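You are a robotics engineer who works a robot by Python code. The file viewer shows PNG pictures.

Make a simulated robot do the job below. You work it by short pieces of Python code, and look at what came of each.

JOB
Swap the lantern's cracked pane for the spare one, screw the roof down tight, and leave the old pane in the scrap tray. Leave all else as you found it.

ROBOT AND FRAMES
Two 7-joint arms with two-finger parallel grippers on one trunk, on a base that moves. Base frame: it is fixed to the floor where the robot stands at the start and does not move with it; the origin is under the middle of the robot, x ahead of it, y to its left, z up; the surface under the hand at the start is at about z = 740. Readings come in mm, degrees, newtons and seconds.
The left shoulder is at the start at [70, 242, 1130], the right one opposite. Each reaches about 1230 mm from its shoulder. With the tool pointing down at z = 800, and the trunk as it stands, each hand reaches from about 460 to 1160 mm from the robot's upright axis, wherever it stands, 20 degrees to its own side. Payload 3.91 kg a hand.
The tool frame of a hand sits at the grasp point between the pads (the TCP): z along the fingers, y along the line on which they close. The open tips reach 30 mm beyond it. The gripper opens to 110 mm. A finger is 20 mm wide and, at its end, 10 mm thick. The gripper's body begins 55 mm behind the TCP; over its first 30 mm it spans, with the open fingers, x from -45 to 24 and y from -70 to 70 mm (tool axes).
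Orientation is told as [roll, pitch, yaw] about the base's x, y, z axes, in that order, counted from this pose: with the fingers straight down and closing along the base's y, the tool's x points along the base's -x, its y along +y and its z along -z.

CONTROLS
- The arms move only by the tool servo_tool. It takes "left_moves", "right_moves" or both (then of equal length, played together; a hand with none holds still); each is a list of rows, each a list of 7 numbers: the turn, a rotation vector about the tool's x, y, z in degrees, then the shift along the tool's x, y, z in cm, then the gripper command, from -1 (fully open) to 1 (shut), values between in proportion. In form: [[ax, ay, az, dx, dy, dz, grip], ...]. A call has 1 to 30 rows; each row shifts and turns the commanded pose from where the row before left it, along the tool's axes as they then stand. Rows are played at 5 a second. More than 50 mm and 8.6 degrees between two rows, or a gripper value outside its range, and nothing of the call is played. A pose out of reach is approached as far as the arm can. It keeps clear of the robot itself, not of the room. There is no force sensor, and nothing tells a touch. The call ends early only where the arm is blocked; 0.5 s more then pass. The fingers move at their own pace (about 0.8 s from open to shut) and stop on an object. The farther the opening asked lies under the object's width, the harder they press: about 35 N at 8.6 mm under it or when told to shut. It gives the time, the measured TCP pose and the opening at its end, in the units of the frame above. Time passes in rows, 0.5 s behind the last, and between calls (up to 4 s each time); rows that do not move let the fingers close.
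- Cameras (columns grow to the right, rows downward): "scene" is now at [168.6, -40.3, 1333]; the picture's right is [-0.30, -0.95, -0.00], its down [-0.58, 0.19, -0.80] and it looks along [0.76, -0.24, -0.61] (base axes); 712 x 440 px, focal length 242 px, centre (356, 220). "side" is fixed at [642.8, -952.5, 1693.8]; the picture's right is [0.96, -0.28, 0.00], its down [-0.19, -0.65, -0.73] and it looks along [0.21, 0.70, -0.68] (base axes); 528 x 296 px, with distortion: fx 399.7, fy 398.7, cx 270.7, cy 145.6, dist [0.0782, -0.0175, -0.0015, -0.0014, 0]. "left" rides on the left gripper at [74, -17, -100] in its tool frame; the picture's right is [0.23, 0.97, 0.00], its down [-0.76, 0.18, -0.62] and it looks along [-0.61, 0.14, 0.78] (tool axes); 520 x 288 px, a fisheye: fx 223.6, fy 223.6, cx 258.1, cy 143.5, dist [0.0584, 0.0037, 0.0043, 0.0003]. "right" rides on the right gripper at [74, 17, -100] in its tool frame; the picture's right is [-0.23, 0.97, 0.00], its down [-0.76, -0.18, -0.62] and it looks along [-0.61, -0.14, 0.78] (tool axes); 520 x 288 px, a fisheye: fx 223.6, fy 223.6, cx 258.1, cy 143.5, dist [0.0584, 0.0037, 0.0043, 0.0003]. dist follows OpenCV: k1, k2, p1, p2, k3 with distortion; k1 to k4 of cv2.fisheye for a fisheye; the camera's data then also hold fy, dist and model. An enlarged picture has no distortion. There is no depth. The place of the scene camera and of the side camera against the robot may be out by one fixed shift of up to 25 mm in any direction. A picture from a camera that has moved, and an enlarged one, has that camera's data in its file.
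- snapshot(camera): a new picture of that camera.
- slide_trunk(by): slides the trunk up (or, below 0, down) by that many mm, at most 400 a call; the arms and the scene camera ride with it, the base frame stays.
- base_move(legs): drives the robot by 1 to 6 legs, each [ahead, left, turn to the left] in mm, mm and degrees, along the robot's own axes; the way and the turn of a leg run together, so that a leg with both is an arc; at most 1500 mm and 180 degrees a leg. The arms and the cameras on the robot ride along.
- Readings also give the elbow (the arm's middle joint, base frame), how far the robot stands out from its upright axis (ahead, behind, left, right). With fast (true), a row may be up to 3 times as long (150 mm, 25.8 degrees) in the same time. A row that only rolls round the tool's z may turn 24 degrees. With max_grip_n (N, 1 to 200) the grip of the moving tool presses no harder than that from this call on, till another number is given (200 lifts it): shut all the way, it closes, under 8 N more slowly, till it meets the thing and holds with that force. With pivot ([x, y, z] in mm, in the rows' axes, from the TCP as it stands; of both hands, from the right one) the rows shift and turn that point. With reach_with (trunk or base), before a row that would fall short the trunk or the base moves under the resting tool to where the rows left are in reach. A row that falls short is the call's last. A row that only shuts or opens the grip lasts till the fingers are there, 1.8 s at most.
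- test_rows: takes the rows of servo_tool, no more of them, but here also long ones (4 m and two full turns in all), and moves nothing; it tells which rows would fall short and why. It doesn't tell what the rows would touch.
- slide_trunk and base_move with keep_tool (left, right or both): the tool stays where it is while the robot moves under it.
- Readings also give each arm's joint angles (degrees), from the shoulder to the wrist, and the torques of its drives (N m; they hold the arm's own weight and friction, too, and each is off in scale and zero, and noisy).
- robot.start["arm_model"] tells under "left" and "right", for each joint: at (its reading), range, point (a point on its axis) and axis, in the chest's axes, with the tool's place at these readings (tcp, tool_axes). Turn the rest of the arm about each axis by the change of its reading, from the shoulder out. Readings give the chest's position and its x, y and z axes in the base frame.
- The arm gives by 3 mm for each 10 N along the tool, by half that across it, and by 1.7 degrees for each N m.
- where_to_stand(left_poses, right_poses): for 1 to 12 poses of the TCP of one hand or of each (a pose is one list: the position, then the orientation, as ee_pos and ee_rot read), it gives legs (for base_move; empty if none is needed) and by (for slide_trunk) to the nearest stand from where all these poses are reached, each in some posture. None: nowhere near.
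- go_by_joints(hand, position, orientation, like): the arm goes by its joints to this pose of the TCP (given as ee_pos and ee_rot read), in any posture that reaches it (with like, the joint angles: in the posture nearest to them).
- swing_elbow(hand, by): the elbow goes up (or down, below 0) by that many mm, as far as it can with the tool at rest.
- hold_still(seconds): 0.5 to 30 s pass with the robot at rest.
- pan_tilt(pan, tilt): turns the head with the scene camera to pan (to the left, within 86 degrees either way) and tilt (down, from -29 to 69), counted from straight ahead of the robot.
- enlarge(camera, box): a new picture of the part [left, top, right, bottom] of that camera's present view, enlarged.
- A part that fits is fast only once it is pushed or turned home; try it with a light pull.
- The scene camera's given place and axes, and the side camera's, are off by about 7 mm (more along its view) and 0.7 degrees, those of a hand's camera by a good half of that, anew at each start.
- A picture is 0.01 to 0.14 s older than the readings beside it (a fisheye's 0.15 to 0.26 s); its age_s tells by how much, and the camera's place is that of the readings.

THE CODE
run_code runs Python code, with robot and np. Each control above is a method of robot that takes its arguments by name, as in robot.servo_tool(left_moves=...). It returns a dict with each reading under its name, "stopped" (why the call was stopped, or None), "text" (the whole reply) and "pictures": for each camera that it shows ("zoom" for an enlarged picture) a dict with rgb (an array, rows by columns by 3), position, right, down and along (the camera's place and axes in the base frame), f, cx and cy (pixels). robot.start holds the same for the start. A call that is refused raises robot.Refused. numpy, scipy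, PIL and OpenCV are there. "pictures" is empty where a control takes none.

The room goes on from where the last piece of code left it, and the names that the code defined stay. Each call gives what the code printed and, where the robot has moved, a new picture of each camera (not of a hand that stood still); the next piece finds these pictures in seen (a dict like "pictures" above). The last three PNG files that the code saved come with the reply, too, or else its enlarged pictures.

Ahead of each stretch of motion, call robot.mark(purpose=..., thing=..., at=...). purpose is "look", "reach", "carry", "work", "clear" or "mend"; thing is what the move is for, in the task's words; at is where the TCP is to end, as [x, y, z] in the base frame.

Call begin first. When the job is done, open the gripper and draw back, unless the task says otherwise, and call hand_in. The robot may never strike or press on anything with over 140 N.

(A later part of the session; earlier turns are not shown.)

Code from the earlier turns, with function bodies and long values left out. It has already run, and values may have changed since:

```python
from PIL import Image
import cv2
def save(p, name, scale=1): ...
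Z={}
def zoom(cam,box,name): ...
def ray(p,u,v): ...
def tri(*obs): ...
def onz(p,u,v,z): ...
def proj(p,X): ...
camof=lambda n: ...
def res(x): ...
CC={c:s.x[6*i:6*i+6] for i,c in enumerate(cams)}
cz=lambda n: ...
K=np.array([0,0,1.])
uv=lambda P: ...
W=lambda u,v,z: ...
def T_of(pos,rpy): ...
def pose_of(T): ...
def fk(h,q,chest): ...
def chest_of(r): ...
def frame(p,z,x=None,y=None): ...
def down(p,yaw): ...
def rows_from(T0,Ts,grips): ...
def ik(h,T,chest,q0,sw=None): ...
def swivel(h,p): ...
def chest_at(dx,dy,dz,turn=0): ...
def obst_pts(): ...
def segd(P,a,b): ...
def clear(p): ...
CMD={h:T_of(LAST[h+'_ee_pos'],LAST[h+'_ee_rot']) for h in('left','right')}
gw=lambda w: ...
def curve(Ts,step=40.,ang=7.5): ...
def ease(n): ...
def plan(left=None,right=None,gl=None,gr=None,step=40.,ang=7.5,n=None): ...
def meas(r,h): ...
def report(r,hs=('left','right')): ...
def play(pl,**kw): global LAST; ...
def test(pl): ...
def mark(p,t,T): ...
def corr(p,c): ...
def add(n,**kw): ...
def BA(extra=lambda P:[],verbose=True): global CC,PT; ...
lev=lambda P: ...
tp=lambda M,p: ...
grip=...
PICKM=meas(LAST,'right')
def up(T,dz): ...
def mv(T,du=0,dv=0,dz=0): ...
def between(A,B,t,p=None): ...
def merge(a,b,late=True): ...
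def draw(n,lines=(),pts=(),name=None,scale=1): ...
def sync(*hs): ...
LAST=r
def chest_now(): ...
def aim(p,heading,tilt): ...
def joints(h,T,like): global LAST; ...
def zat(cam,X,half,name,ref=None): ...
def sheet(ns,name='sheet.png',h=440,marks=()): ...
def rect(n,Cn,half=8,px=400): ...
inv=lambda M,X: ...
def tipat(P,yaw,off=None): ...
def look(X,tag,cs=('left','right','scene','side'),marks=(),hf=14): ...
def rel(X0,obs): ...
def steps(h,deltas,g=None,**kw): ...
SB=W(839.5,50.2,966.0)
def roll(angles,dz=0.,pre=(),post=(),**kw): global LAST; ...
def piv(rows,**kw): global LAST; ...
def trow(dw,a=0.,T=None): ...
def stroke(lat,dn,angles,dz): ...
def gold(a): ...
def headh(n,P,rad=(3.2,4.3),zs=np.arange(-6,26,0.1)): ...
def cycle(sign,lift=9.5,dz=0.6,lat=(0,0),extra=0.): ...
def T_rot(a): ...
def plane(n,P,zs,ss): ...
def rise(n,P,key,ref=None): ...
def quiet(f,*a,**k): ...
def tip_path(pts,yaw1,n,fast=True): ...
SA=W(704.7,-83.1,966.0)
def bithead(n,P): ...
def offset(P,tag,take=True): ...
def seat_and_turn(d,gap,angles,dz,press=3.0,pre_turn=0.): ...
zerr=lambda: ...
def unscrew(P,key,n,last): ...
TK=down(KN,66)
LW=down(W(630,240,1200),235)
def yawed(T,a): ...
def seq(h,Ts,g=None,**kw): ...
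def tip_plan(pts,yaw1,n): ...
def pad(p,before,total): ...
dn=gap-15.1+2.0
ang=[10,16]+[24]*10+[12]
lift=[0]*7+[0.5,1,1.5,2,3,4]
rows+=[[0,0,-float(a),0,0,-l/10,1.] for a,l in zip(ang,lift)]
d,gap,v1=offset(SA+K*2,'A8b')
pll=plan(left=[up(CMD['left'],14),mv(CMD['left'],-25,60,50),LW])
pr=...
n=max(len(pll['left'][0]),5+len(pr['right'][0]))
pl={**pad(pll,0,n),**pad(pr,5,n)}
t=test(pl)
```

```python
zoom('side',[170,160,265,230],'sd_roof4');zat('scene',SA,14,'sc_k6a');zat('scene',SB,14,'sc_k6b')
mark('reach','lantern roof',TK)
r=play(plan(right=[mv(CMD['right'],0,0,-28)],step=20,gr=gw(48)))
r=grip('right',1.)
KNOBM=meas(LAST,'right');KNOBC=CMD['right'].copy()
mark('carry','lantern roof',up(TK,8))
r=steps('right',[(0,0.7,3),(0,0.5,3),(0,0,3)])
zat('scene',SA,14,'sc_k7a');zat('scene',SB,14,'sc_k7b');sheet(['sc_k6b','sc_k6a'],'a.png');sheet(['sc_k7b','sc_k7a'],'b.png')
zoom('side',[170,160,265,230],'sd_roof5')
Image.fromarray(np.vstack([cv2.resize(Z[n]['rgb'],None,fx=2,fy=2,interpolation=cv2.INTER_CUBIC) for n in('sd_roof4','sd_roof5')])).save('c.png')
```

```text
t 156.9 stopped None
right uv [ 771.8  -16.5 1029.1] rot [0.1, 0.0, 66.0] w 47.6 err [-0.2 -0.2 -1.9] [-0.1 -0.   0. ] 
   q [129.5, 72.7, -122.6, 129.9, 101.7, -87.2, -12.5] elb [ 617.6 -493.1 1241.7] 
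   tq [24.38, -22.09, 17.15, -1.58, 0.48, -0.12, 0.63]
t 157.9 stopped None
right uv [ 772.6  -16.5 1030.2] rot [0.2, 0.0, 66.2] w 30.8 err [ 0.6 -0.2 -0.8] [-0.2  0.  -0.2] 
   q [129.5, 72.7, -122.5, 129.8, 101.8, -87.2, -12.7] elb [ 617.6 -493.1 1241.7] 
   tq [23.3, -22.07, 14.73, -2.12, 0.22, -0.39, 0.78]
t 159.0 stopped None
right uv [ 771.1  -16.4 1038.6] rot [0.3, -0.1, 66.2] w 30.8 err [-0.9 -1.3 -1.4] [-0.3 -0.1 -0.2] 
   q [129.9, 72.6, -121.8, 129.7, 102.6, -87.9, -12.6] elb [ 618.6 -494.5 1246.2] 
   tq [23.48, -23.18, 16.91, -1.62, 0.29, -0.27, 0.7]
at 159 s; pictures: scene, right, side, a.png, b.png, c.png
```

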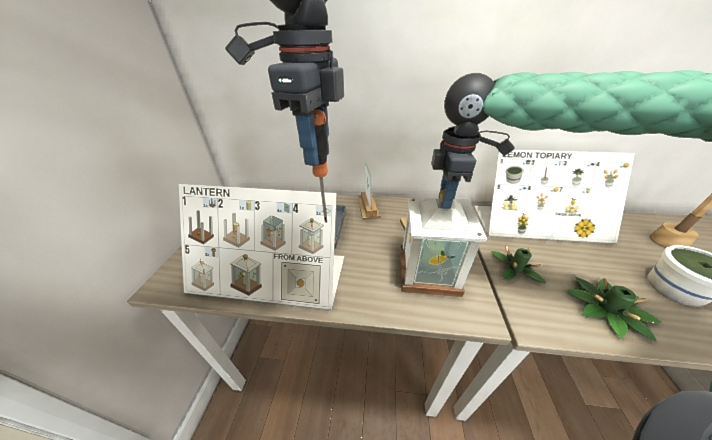

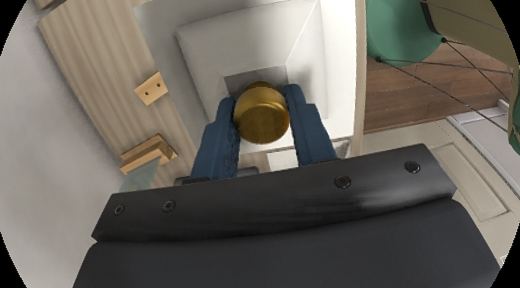

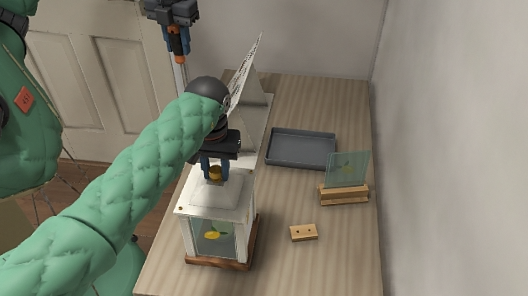

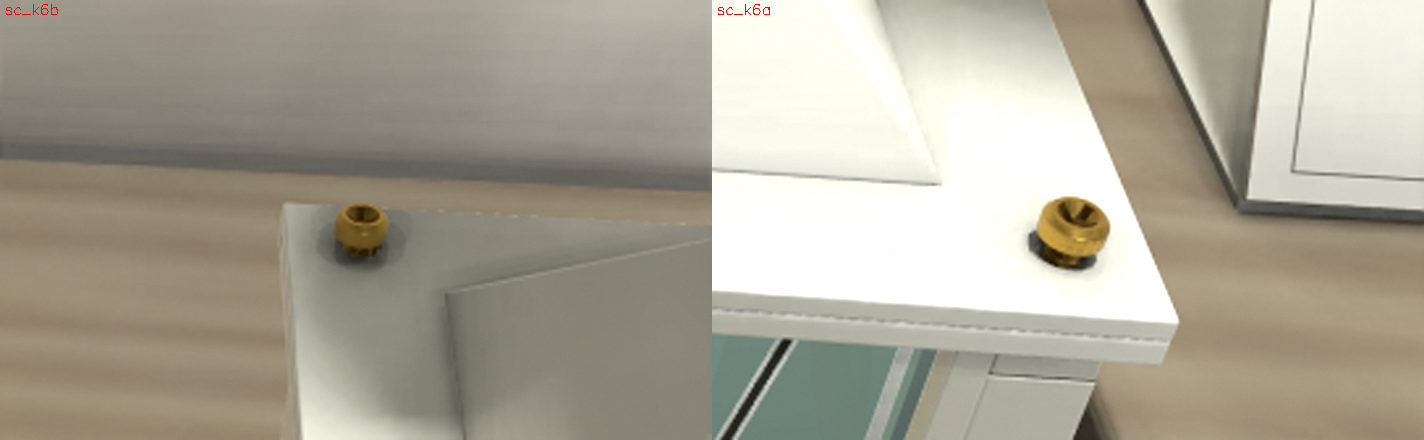

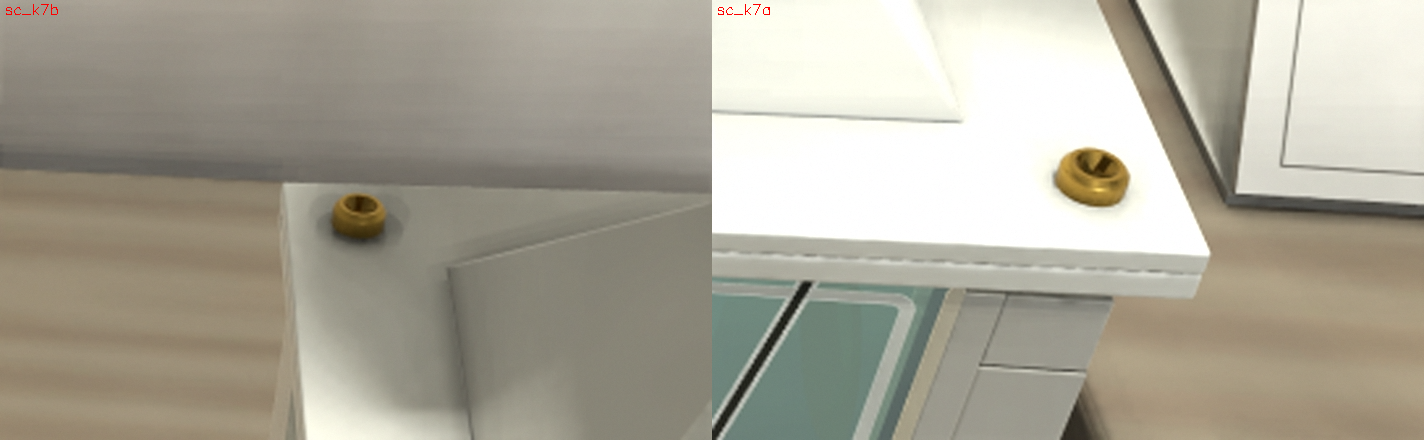

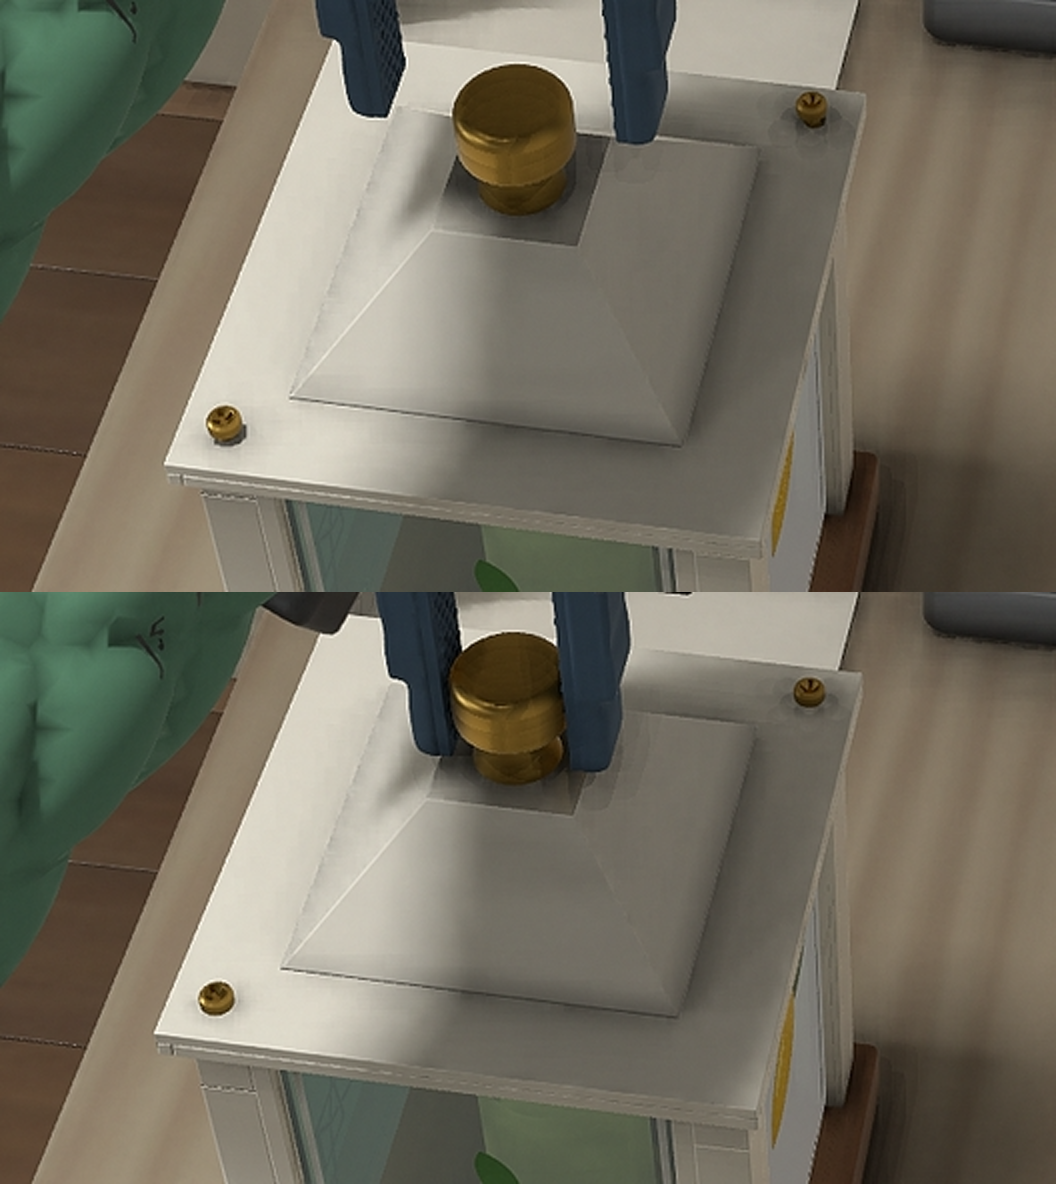

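```python
r=steps('right',[(0,0,3),(0,0,4),(0,0,5)])
zoom('side',[170,160,265,230],'sd_roof6');save(Z['sd_roof6'],'a.png',2)
zoom('scene',[395,180,490,300],'sc_k8');save(Z['sc_k8'],'b.png')
```

```text
t 159.9 stopped None
right uv [ 773.1  -15.3 1052.5] rot [0.3, 0.0, 66.2] w 30.8 err [ 1.1 -0.2  0.5] [-0.3  0.  -0.2] 
   q [130.4, 72.4, -120.8, 129.2, 103.8, -89.0, -12.8] elb [ 618.9 -490.5 1246.9] 
   tq [23.42, -23.63, 17.32, -2.32, 0.41, -0.21, 0.65]
at 160 s; pictures: scene, right, side, a.png, b.png
```

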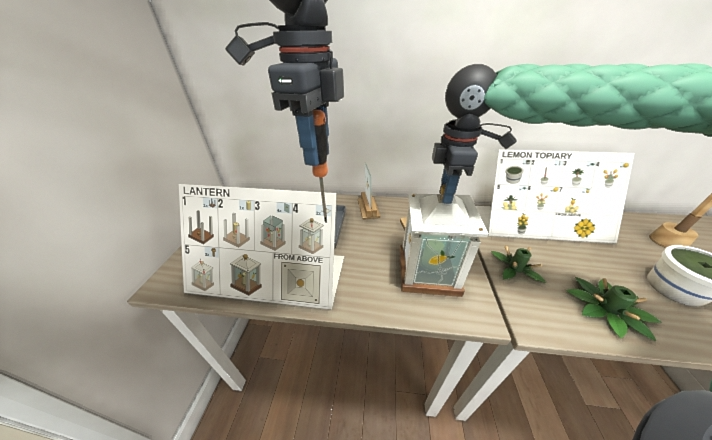

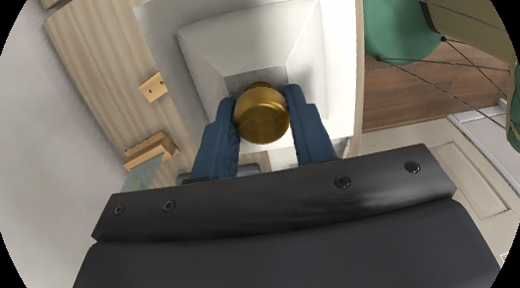

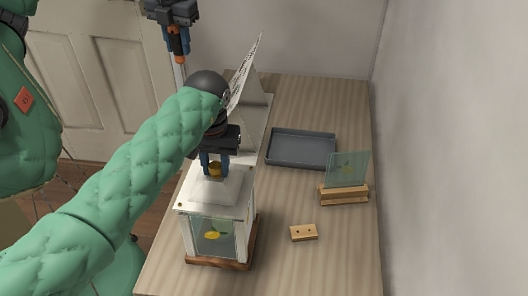

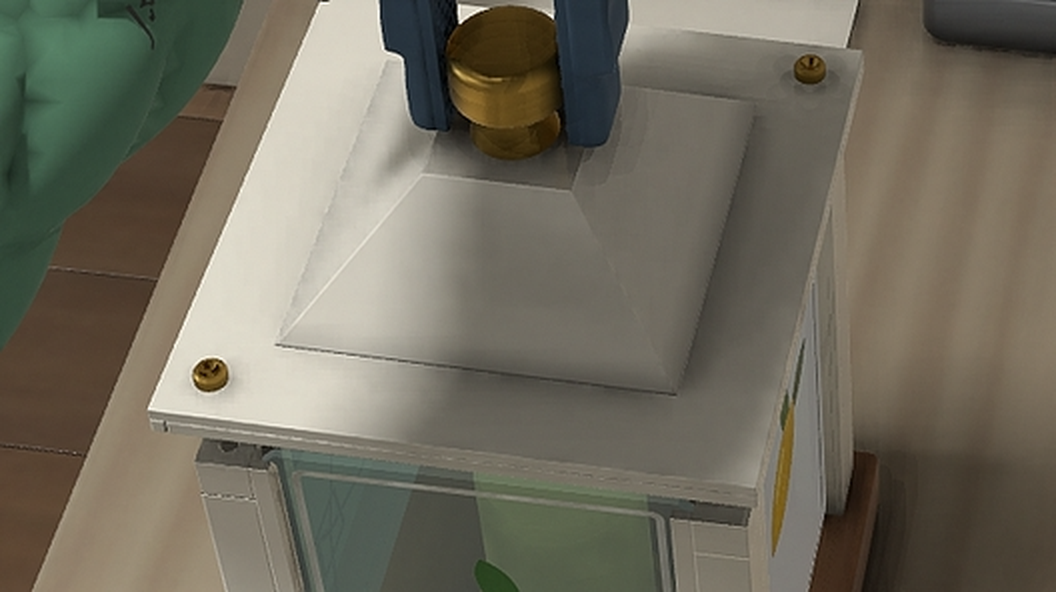

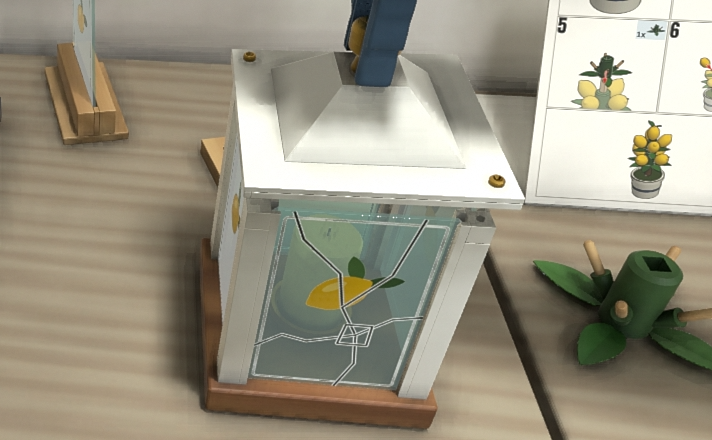

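```python
RP_=down(W(910,168,838),66)
pl=plan(right=[down(W(800,20,1072),66),down(W(895,150,1062),66),down(W(910,168,1000),66),up(RP_,17)],step=36);t=test(pl);print(t)
if 'every row' in t:
    mark('carry','lantern roof',up(RP_,17));r=play(pl)
    zoom('scene',[330,195,420,285],'sc_r1');save(Z['sc_r1'],'a.png')
    zoom('side',[235,150,345,240],'sd_r1');save(Z['sd_r1'],'b.png',2)
```

```text
every row is in reach
t 163.0 stopped None
right uv [908.  167.1 854. ] rot [0.0, -0.2, 66.1] w 30.8 err [-2.  -0.9 -1. ] [-0.  -0.2 -0.1] 
   q [108.8, 46.1, -124.2, 105.9, 97.1, -66.8, -11.8] elb [ 766.  -278.7 1238.7] 
   tq [46.07, -10.25, 19.38, -1.93, 0.45, -0.06, 0.69]
at 163 s; pictures: scene, right, side, a.png, b.png
```

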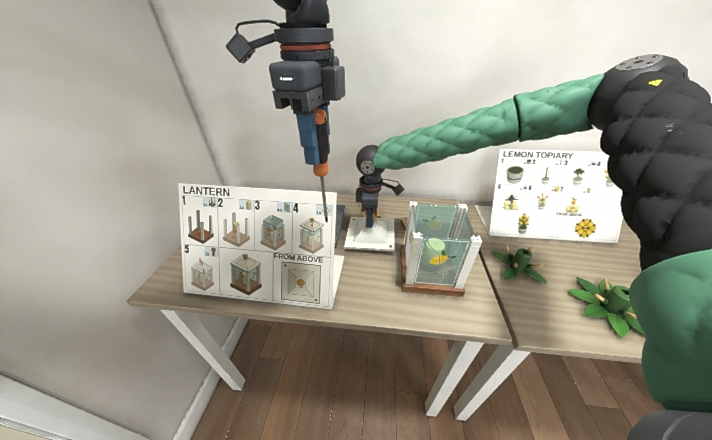

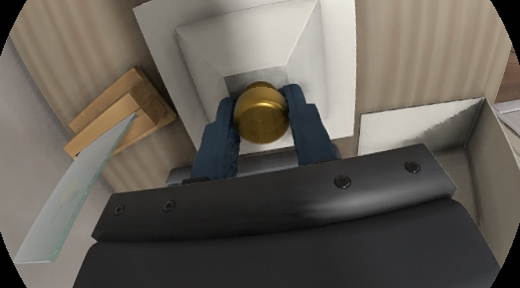

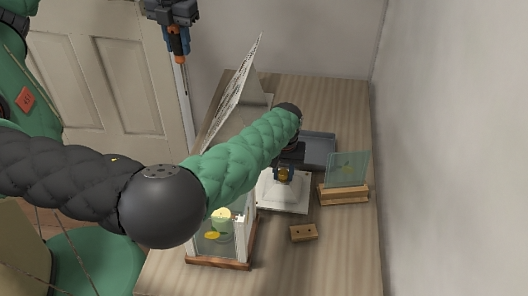

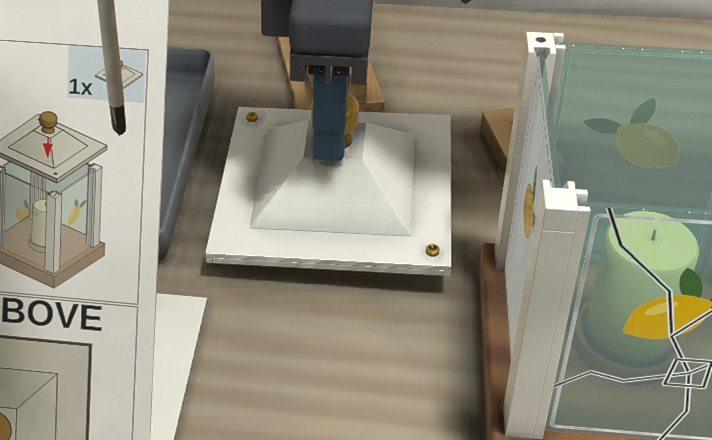

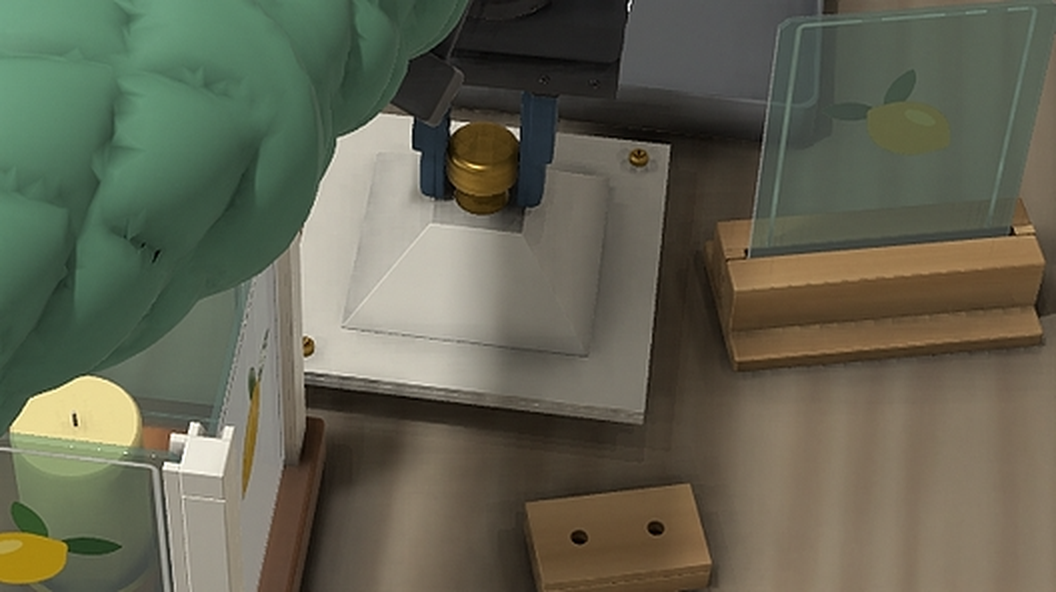

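```python
mark('carry','lantern roof',RP_)
r=steps('right',[(0,0,-4),(0,0,-3.5),(0,0,-3),(0,0,-2.5),(0,0,-2),(0,0,-2)])
zoom('scene',[338,208,402,258],'sc_r2');save(Z['sc_r2'],'a.png')
zoom('side',[250,165,320,220],'sd_r2');save(Z['sd_r2'],'b.png',2)
```

```text
t 164.5 stopped None
right uv [909.6 168.3 837.4] rot [0.0, -0.3, 66.1] w 30.9 err [-0.4  0.3 -0.6] [-0.  -0.3 -0.1] 
   q [107.9, 45.7, -125.0, 105.3, 96.4, -65.4, -11.7] elb [ 768.4 -274.6 1237.2] 
   tq [44.31, -9.8, 18.33, -1.07, 0.48, -0.21, 0.55]
at 165 s; pictures: scene, right, side, a.png, b.png
```

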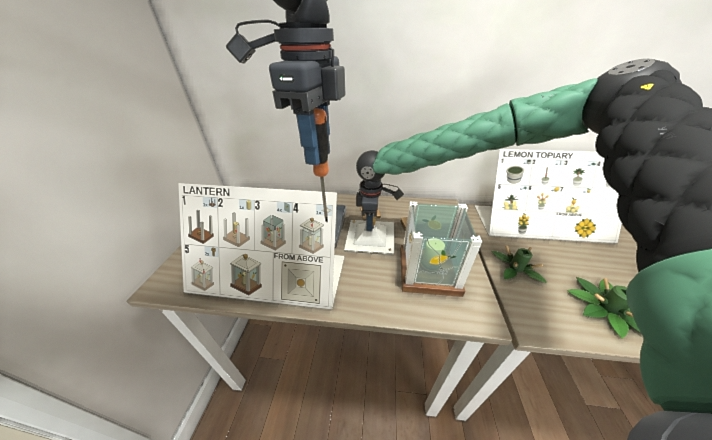

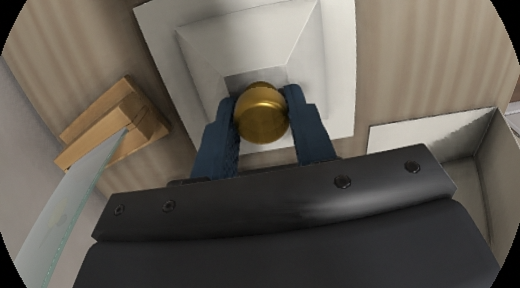

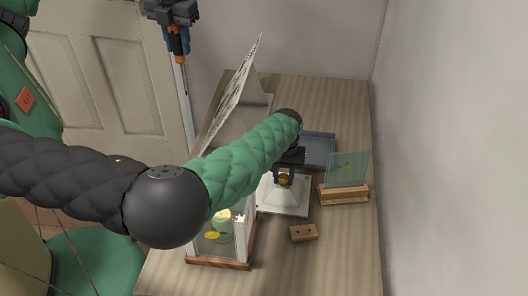

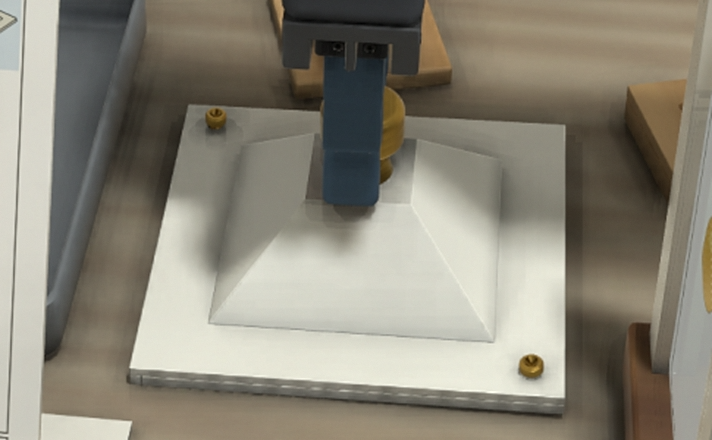

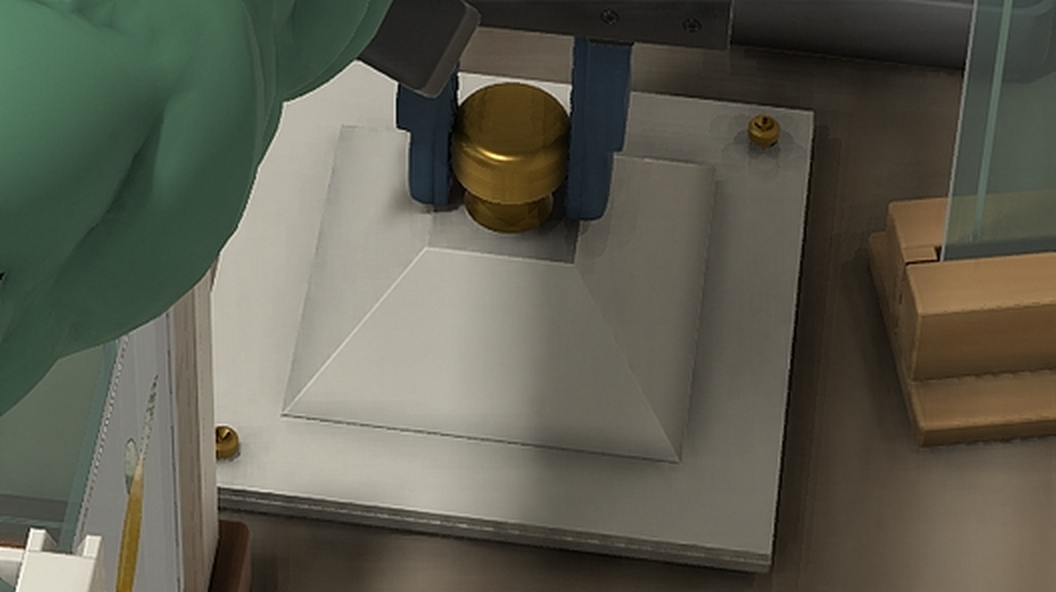

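```python
r=steps('right',[(0,0,-1.7),(0,0,-1.5)])
ROOFM=meas(LAST,'right');ROOFC=CMD['right'].copy()
mark('clear','lantern roof',up(RP_,100))
r=grip('right',gw(56))
zoom('scene',[338,208,402,258],'sc_r3');save(Z['sc_r3'],'a.png')
OP=down(W(705,-16.5,955),66)
pl=plan(right=[up(CMD['right'],90),down(W(890,150,1020),66),down(W(790,50,1050),66),up(OP,62)],gr=gw(40));t=test(pl);print(t)
if 'every row' in t:
    mark('reach','cracked pane',up(OP,62));r=play(pl)
    zoom('scene',[400,190,490,270],'sc_p1');save(Z['sc_p1'],'b.png')
    zoom('right',[150,0,330,160],'R_p1');save(Z['R_p1'],'c.png',2)
```

```text
t 165.2 stopped None
right uv [909.7 166.8 837.2] rot [0.0, -0.2, 66.1] w 30.9 err [-0.3 -1.2  2.4] [-0.  -0.2 -0.1] 
   q [107.7, 45.7, -124.9, 105.1, 96.4, -65.4, -11.9] elb [ 770.4 -274.5 1235.8] 
   tq [39.5, -10.1, 14.46, -1.37, 0.04, 0.03, 0.75]
t 166.1 stopped None
right uv [912.1 167.9 834.9] rot [0.0, -0.2, 66.1] w 55.7 err [ 2.1 -0.1  0.1] [-0.  -0.2 -0.1] 
   q [107.5, 45.7, -125.0, 105.1, 96.2, -65.3, -11.8] elb [ 769.4 -273.4 1234. ] 
   tq [43.74, -10.42, 18.0, -0.75, 0.41, -0.1, 0.62]
every row is in reach
t 169.2 stopped None
right uv [ 705.3  -17.9 1018.8] rot [0.0, -0.3, 66.1] w 39.8 err [ 0.3 -1.4  1.8] [-0.  -0.3 -0.1] 
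   q [131.2, 75.1, -123.6, 138.2, 101.0, -86.8, -6.4] elb [ 605.3 -511.6 1230.6] 
   tq [21.04, -22.66, 14.25, -1.96, 0.52, -0.25, 0.55]
at 169 s; pictures: scene, right, side, a.png, b.png, c.png
```

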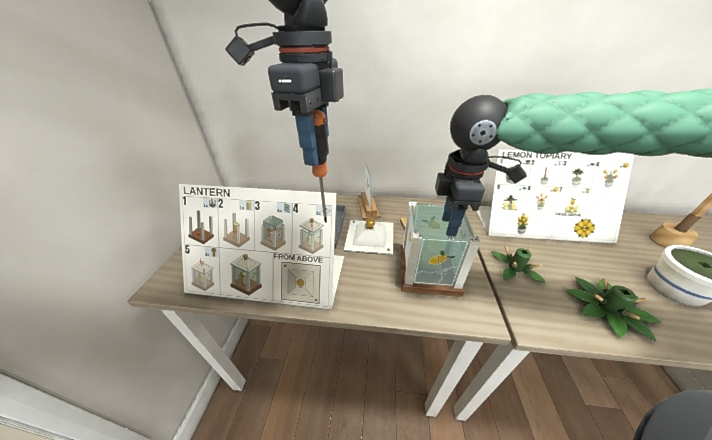

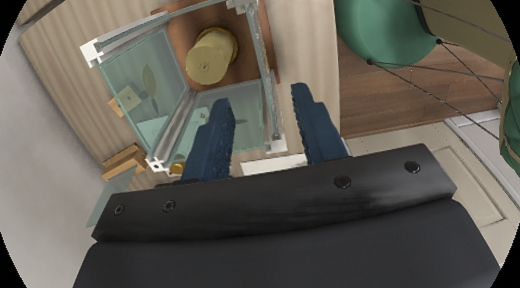

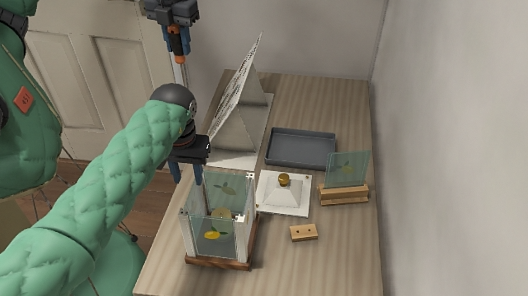

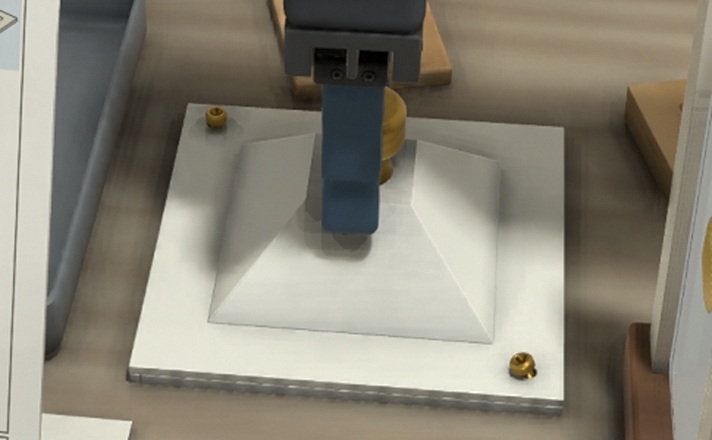

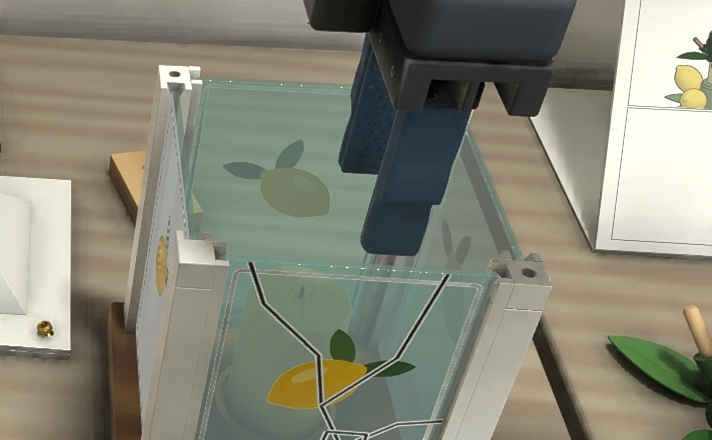

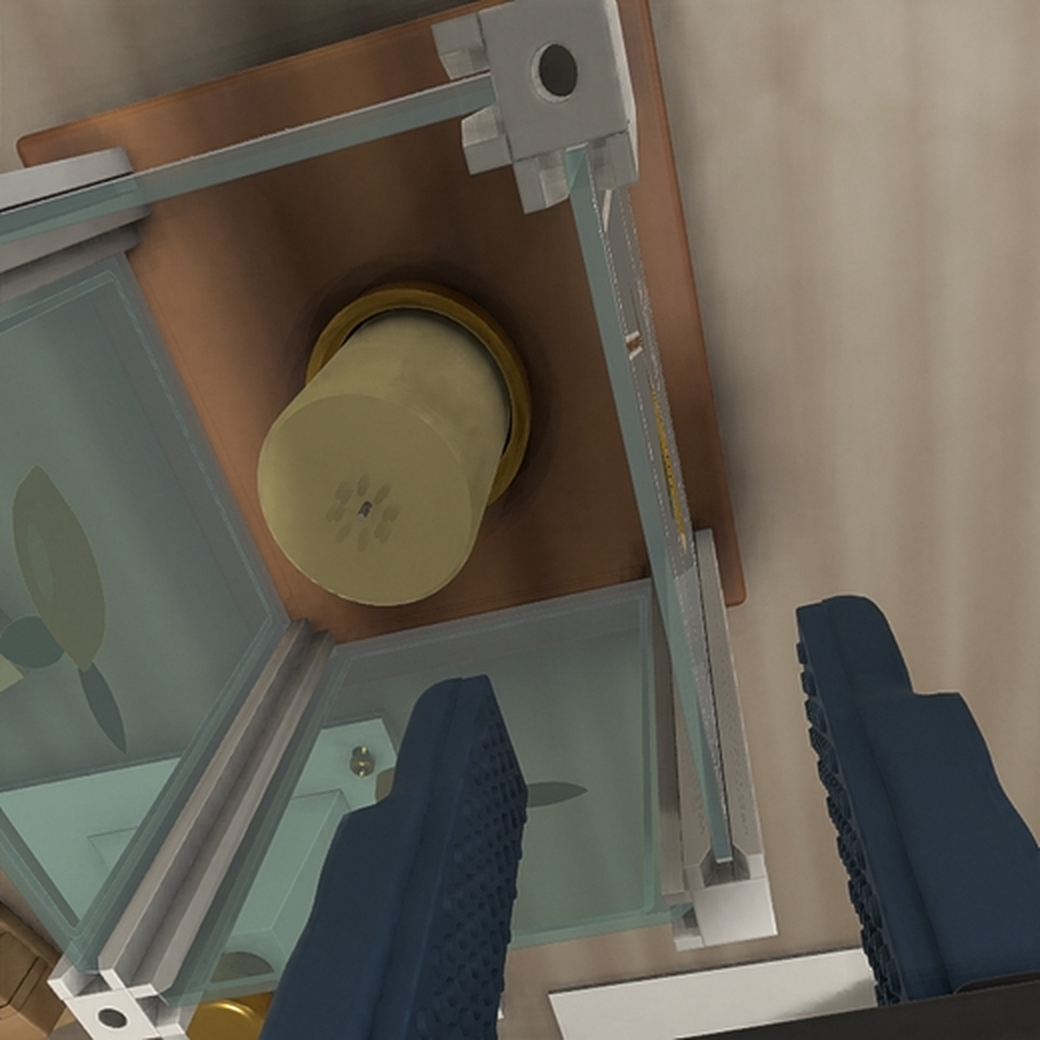

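```python
MR=meas(LAST,'right');p=Z['R_p1']
print(inv(MR,p['position']),[np.round(MR[:3,:3].T@p[k],3).tolist() for k in('right','down','along')])
for n,M in(('R_lan',T_of(robot.start['right_ee_pos'],robot.start['right_ee_rot'])),('R_drve',PICKM)):
    p=Z[n];print(inv(M,p['position']),[np.round(M[:3,:3].T@p[k],3).tolist() for k in('right','down','along')])
p=cz('R_p1')
for z_ in (953,956):
    a,b=onz(p,577/2-.25,150/2-.25,z_),onz(p,724/2-.25,858/2-.25,z_);print(uv(a),uv(b),np.linalg.norm(a-b),inv(MR,a),inv(MR,b))
print('holeA',uv(onz(p,554/2,71/2,957)),'holeB',uv(onz(p,113/2,1018/2,957)))
for u_,v_ in((485,676),(797,610),(527,795),(835,597),(455,680)):
    o,d=ray(p,u_/2-.25,v_/2-.25);o=inv(MR,o);d=MR[:3,:3].T@d;print(o+d*(30-o[2])/d[2])
zoom('side',[165,165,265,275],'sd_p1');save(Z['sd_p1'],'a.png',2)
zoom('side',[305,140,385,215],'sd_sp1');save(Z['sd_sp1'],'b.png',2)
zoom('scene',[345,155,395,225],'sc_sp1');save(Z['sc_sp1'],'c.png',1)
print(uv(tri((p,554/2,71/2),(cz('sc_p1'),529,272))[0]),uv(tri((p,113/2,1018/2),(cz('sc_p1'),175,74))[0]))
```

```text
[ 73.   18.5 -99.3] [[-0.227, 0.974, -0.0], [-0.762, -0.177, -0.623], [-0.607, -0.141, 0.782]]
[  76.2   16.6 -102.2] [[-0.225, 0.974, 0.001], [-0.762, -0.175, -0.623], [-0.607, -0.141, 0.782]]
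[ 76.4  18.2 -99.7] [[-0.226, 0.974, -0.001], [-0.761, -0.177, -0.624], [-0.608, -0.14, 0.781]]
[698.8 -76.5 953. ] [699.9  36.9 953. ] 113.36875787680947 [58.9  6.5 65.5] [-54.4   5.3  66.1]
[698.7 -76.7 956. ] [699.7  34.6 956. ] 111.30141085422493 [59.1  6.7 62.5] [-52.2   5.5  63.1]
holeA [699.2 -84.7 957. ] holeB [831.3  46.4 957. ]
[  8.6 -17.9  30. ]
[ 8.5 23.3 30. ]
[-10.4 -17.8  30. ]
[ 9.1 28.1 30. ]
[  9.  -21.9  30. ]
[700.  -82.9 960.8] [835.4  49.7 956. ]
at 169 s; pictures: a.png, b.png, c.png
```

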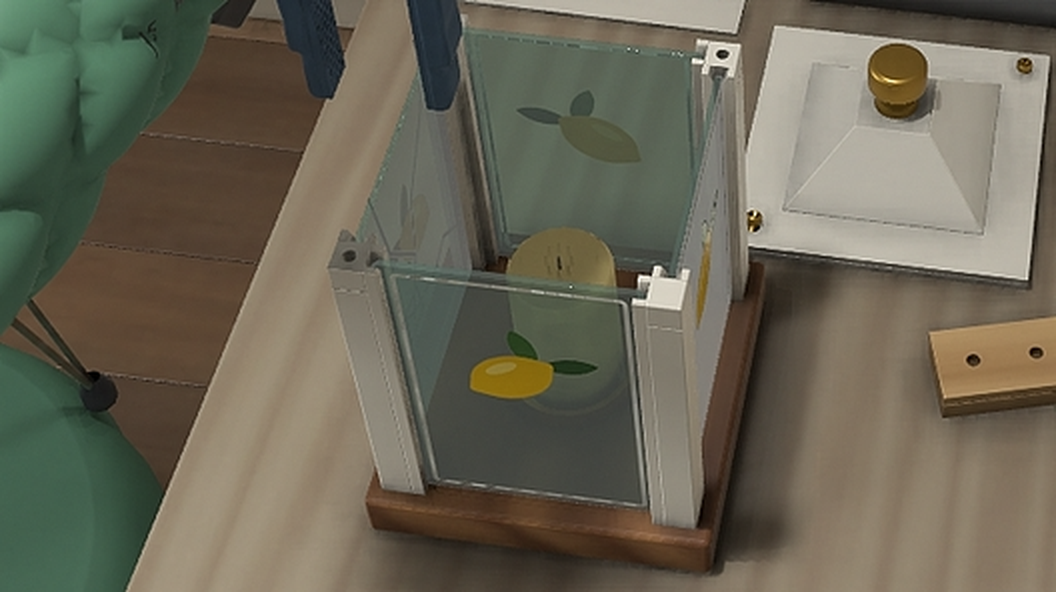

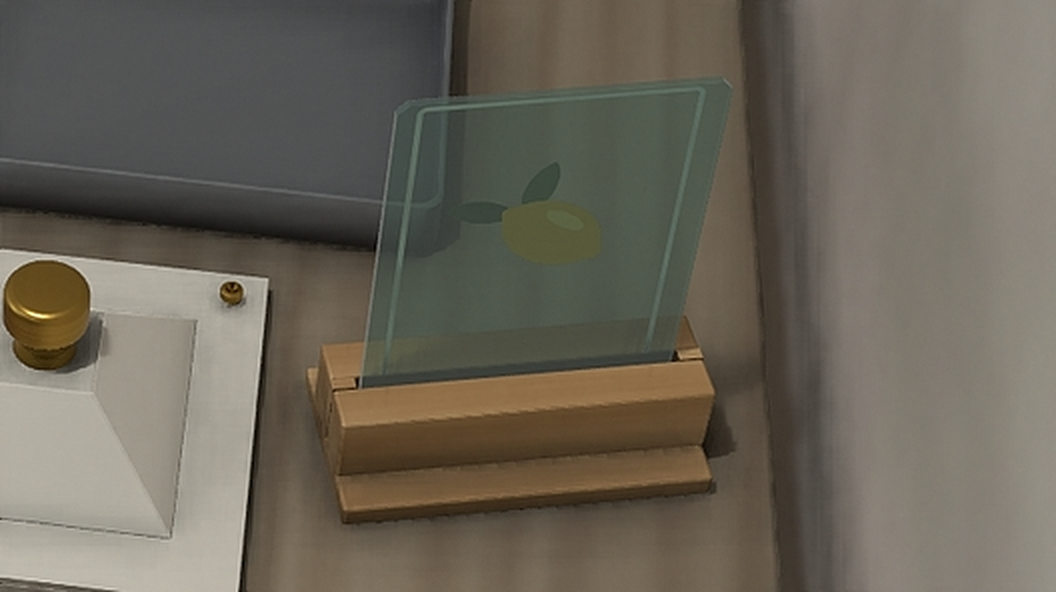

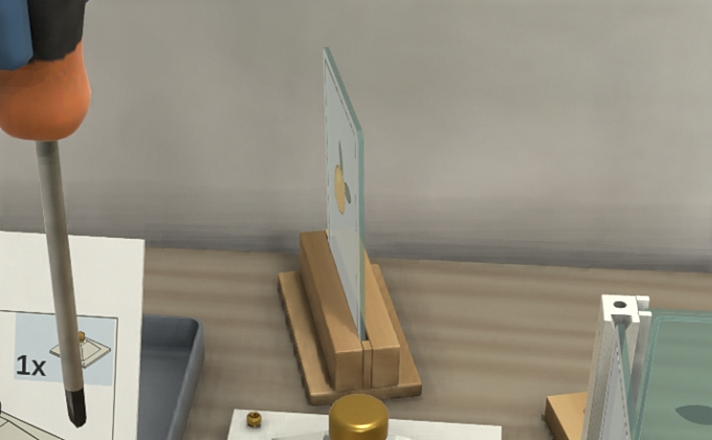

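```python
RN=dict(position=np.array([74,17,-100.]),right=np.array([-0.226,0.974,0]),down=np.array([-0.762,-0.176,-0.623]),along=np.array([-0.607,-0.141,0.782]))
def hp(n):
    q=dict(Z[n]);q.update(RN);q=corr(q,CC['right']);q['position']=q['position']-[0.5,1.2,0];return q
def hz(n,u,v,z): return onz(hp(n),u,v,z)
print([hz('R_p1',u_/2-.25,v_/2-.25,30) for u_,v_ in((485,676),(797,610),(527,795))],hz('R_p1',288.2,74.7,68),hz('R_p1',361.7,428.7,68))
OP=down(W(702.0,-18.3,948),65.7)
mark('reach','cracked pane',OP)
r=play(plan(right=[up(OP,35),OP],step=25,gr=gw(24)))
zoom('right',[200,0,330,170],'R_p2');print(hz('R_p2',260,260,0))
save(Z['R_p2'],'a.png',2)
```

```text
[array([  8.8, -20.7,  30. ]), array([ 8.7, 20.6, 30. ]), array([-10.4, -20.6,  30. ])] [59.3  3.6 68. ] [-55.9   2.4  68. ]
t 170.6 stopped None
right uv [702.4 -18.6 948.2] rot [0.0, 0.3, 65.6] w 23.9 err [ 0.4 -0.3  0.2] [-0.   0.3  0.1] 
   q [122.3, 75.5, -123.8, 139.3, 92.9, -82.9, -4.5] elb [ 615.9 -506.4 1203.8] 
   tq [20.65, -18.8, 14.76, 0.6, 0.3, -0.14, 0.69]
[29.8  8.4  0. ]
at 171 s; pictures: scene, right, side, a.png
```

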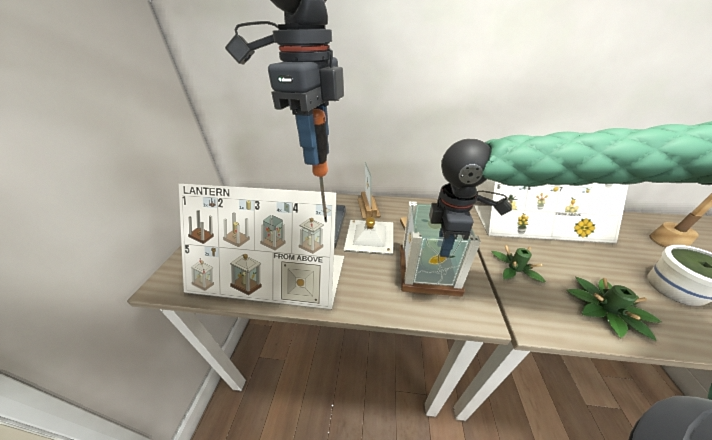

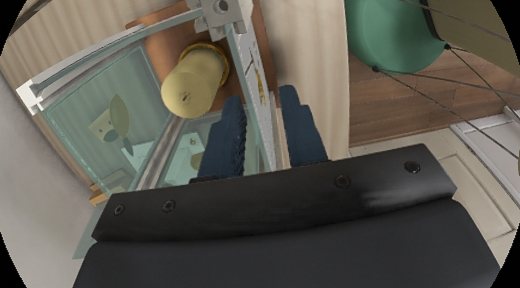

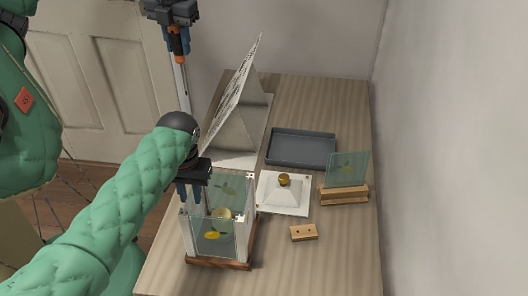

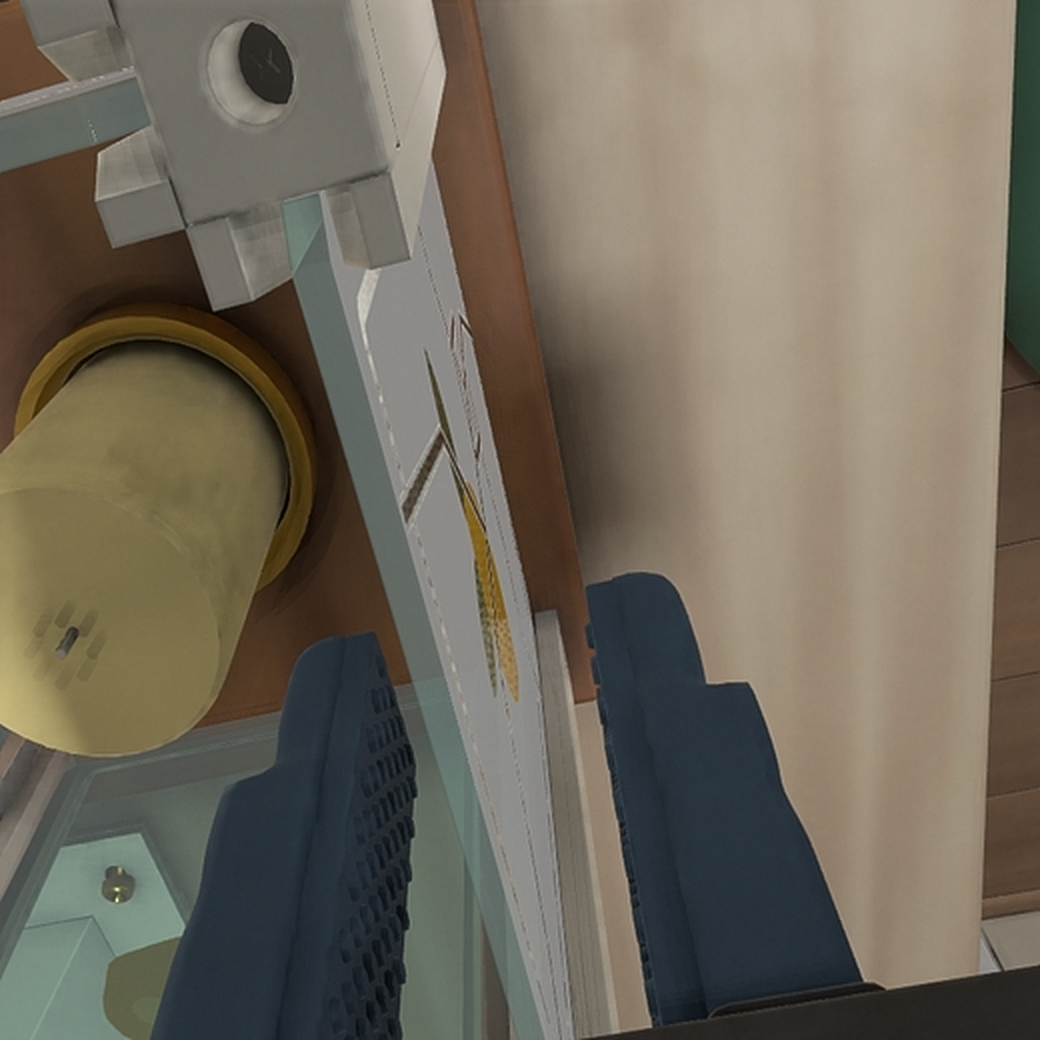

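```python
H=lambda u:u/2-.25
for z_ in(-5,-2,1):
    print(z_,[hz('R_p2',H(u_),H(v_),z_) for u_,v_ in((303,198),(312,274),(387,520),(440,700),(530,1000),(250,72))])
print([hz('R_p2',H(u_),H(v_),30) for u_,v_ in((373,633),(587,585))])
```

```text
-5 [array([57.5, -1.5, -5. ]), array([52.9, -2.4, -5. ]), array([34.2, -2. , -5. ]), array([17.2, -1.8, -5. ]), array([-21. ,  -1.1,  -5. ]), array([65.2, -2.7, -5. ])]
-2 [array([57.2, -2. , -2. ]), array([52.4, -2.9, -2. ]), array([33.1, -2.4, -2. ]), array([15.6, -2.2, -2. ]), array([-23.8,  -1.6,  -2. ]), array([65.1, -3.2, -2. ])]
1 [array([56.9, -2.4,  1. ]), array([51.9, -3.3,  1. ]), array([32.1, -2.9,  1. ]), array([14. , -2.7,  1. ]), array([-26.7,  -2. ,   1. ]), array([65. , -3.6,  1. ])]
[array([  8.8, -12.8,  30. ]), array([ 9. , 12.9, 30. ])]
at 171 s; pictures: none, as the robot has not moved
```

```python
T=mv(CMD['right'],1.7,0,0)
r=seq('right',[T],gw(14));r=grip('right',1.)
OLDM=meas(LAST,'right');OLDC=CMD['right'].copy()
zoom('right',[200,0,330,170],'R_p3');zoom('scene',[395,190,490,300],'sc_p3')
mark('carry','cracked pane',up(OP,40))
r=steps('right',[(0,0,4),(0,0,8),(0,0,12),(0,0,12),(0,0,8)])
zoom('scene',[395,190,490,300],'sc_p4');sheet(['sc_p3','sc_p4'],'a.png')
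zoom('right',[200,0,330,170],'R_p4');sheet(['R_p3','R_p4'],'b.png')
```

```text
t 171.2 stopped None
right uv [703.9 -18.  948.3] rot [0.1, 0.2, 65.6] w 13.6 err [0.2 0.3 0.3] [-0.1  0.2  0.1] 
   q [122.3, 75.6, -123.7, 139.1, 93.1, -83.0, -4.7] elb [ 612.9 -510.5 1206. ] 
   tq [21.06, -18.69, 15.16, 1.43, 0.45, -0.16, 0.82]
t 171.8 stopped None
right uv [705.3 -19.  948.7] rot [0.0, 0.2, 65.6] w 2.7 err [ 1.6 -0.7  0.7] [-0.   0.2  0.1] 
   q [122.3, 75.5, -123.7, 139.1, 93.0, -82.9, -4.8] elb [ 617.3 -509.7 1207.3] 
   tq [19.26, -19.01, 13.28, 2.19, 1.02, 0.02, 0.67]
t 173.2 stopped None
right uv [704.1 -19.3 991.8] rot [0.0, 0.2, 65.8] w 2.3 err [ 0.4 -1.  -0.2] [ 0.   0.2 -0.1] 
   q [124.8, 75.9, -120.0, 138.8, 97.7, -86.6, -5.3] elb [ 609.  -508.  1209.8] 
   tq [20.23, -20.16, 15.0, 0.96, 1.29, -0.37, 0.88]
at 173 s; pictures: scene, right, side, a.png, b.png
```

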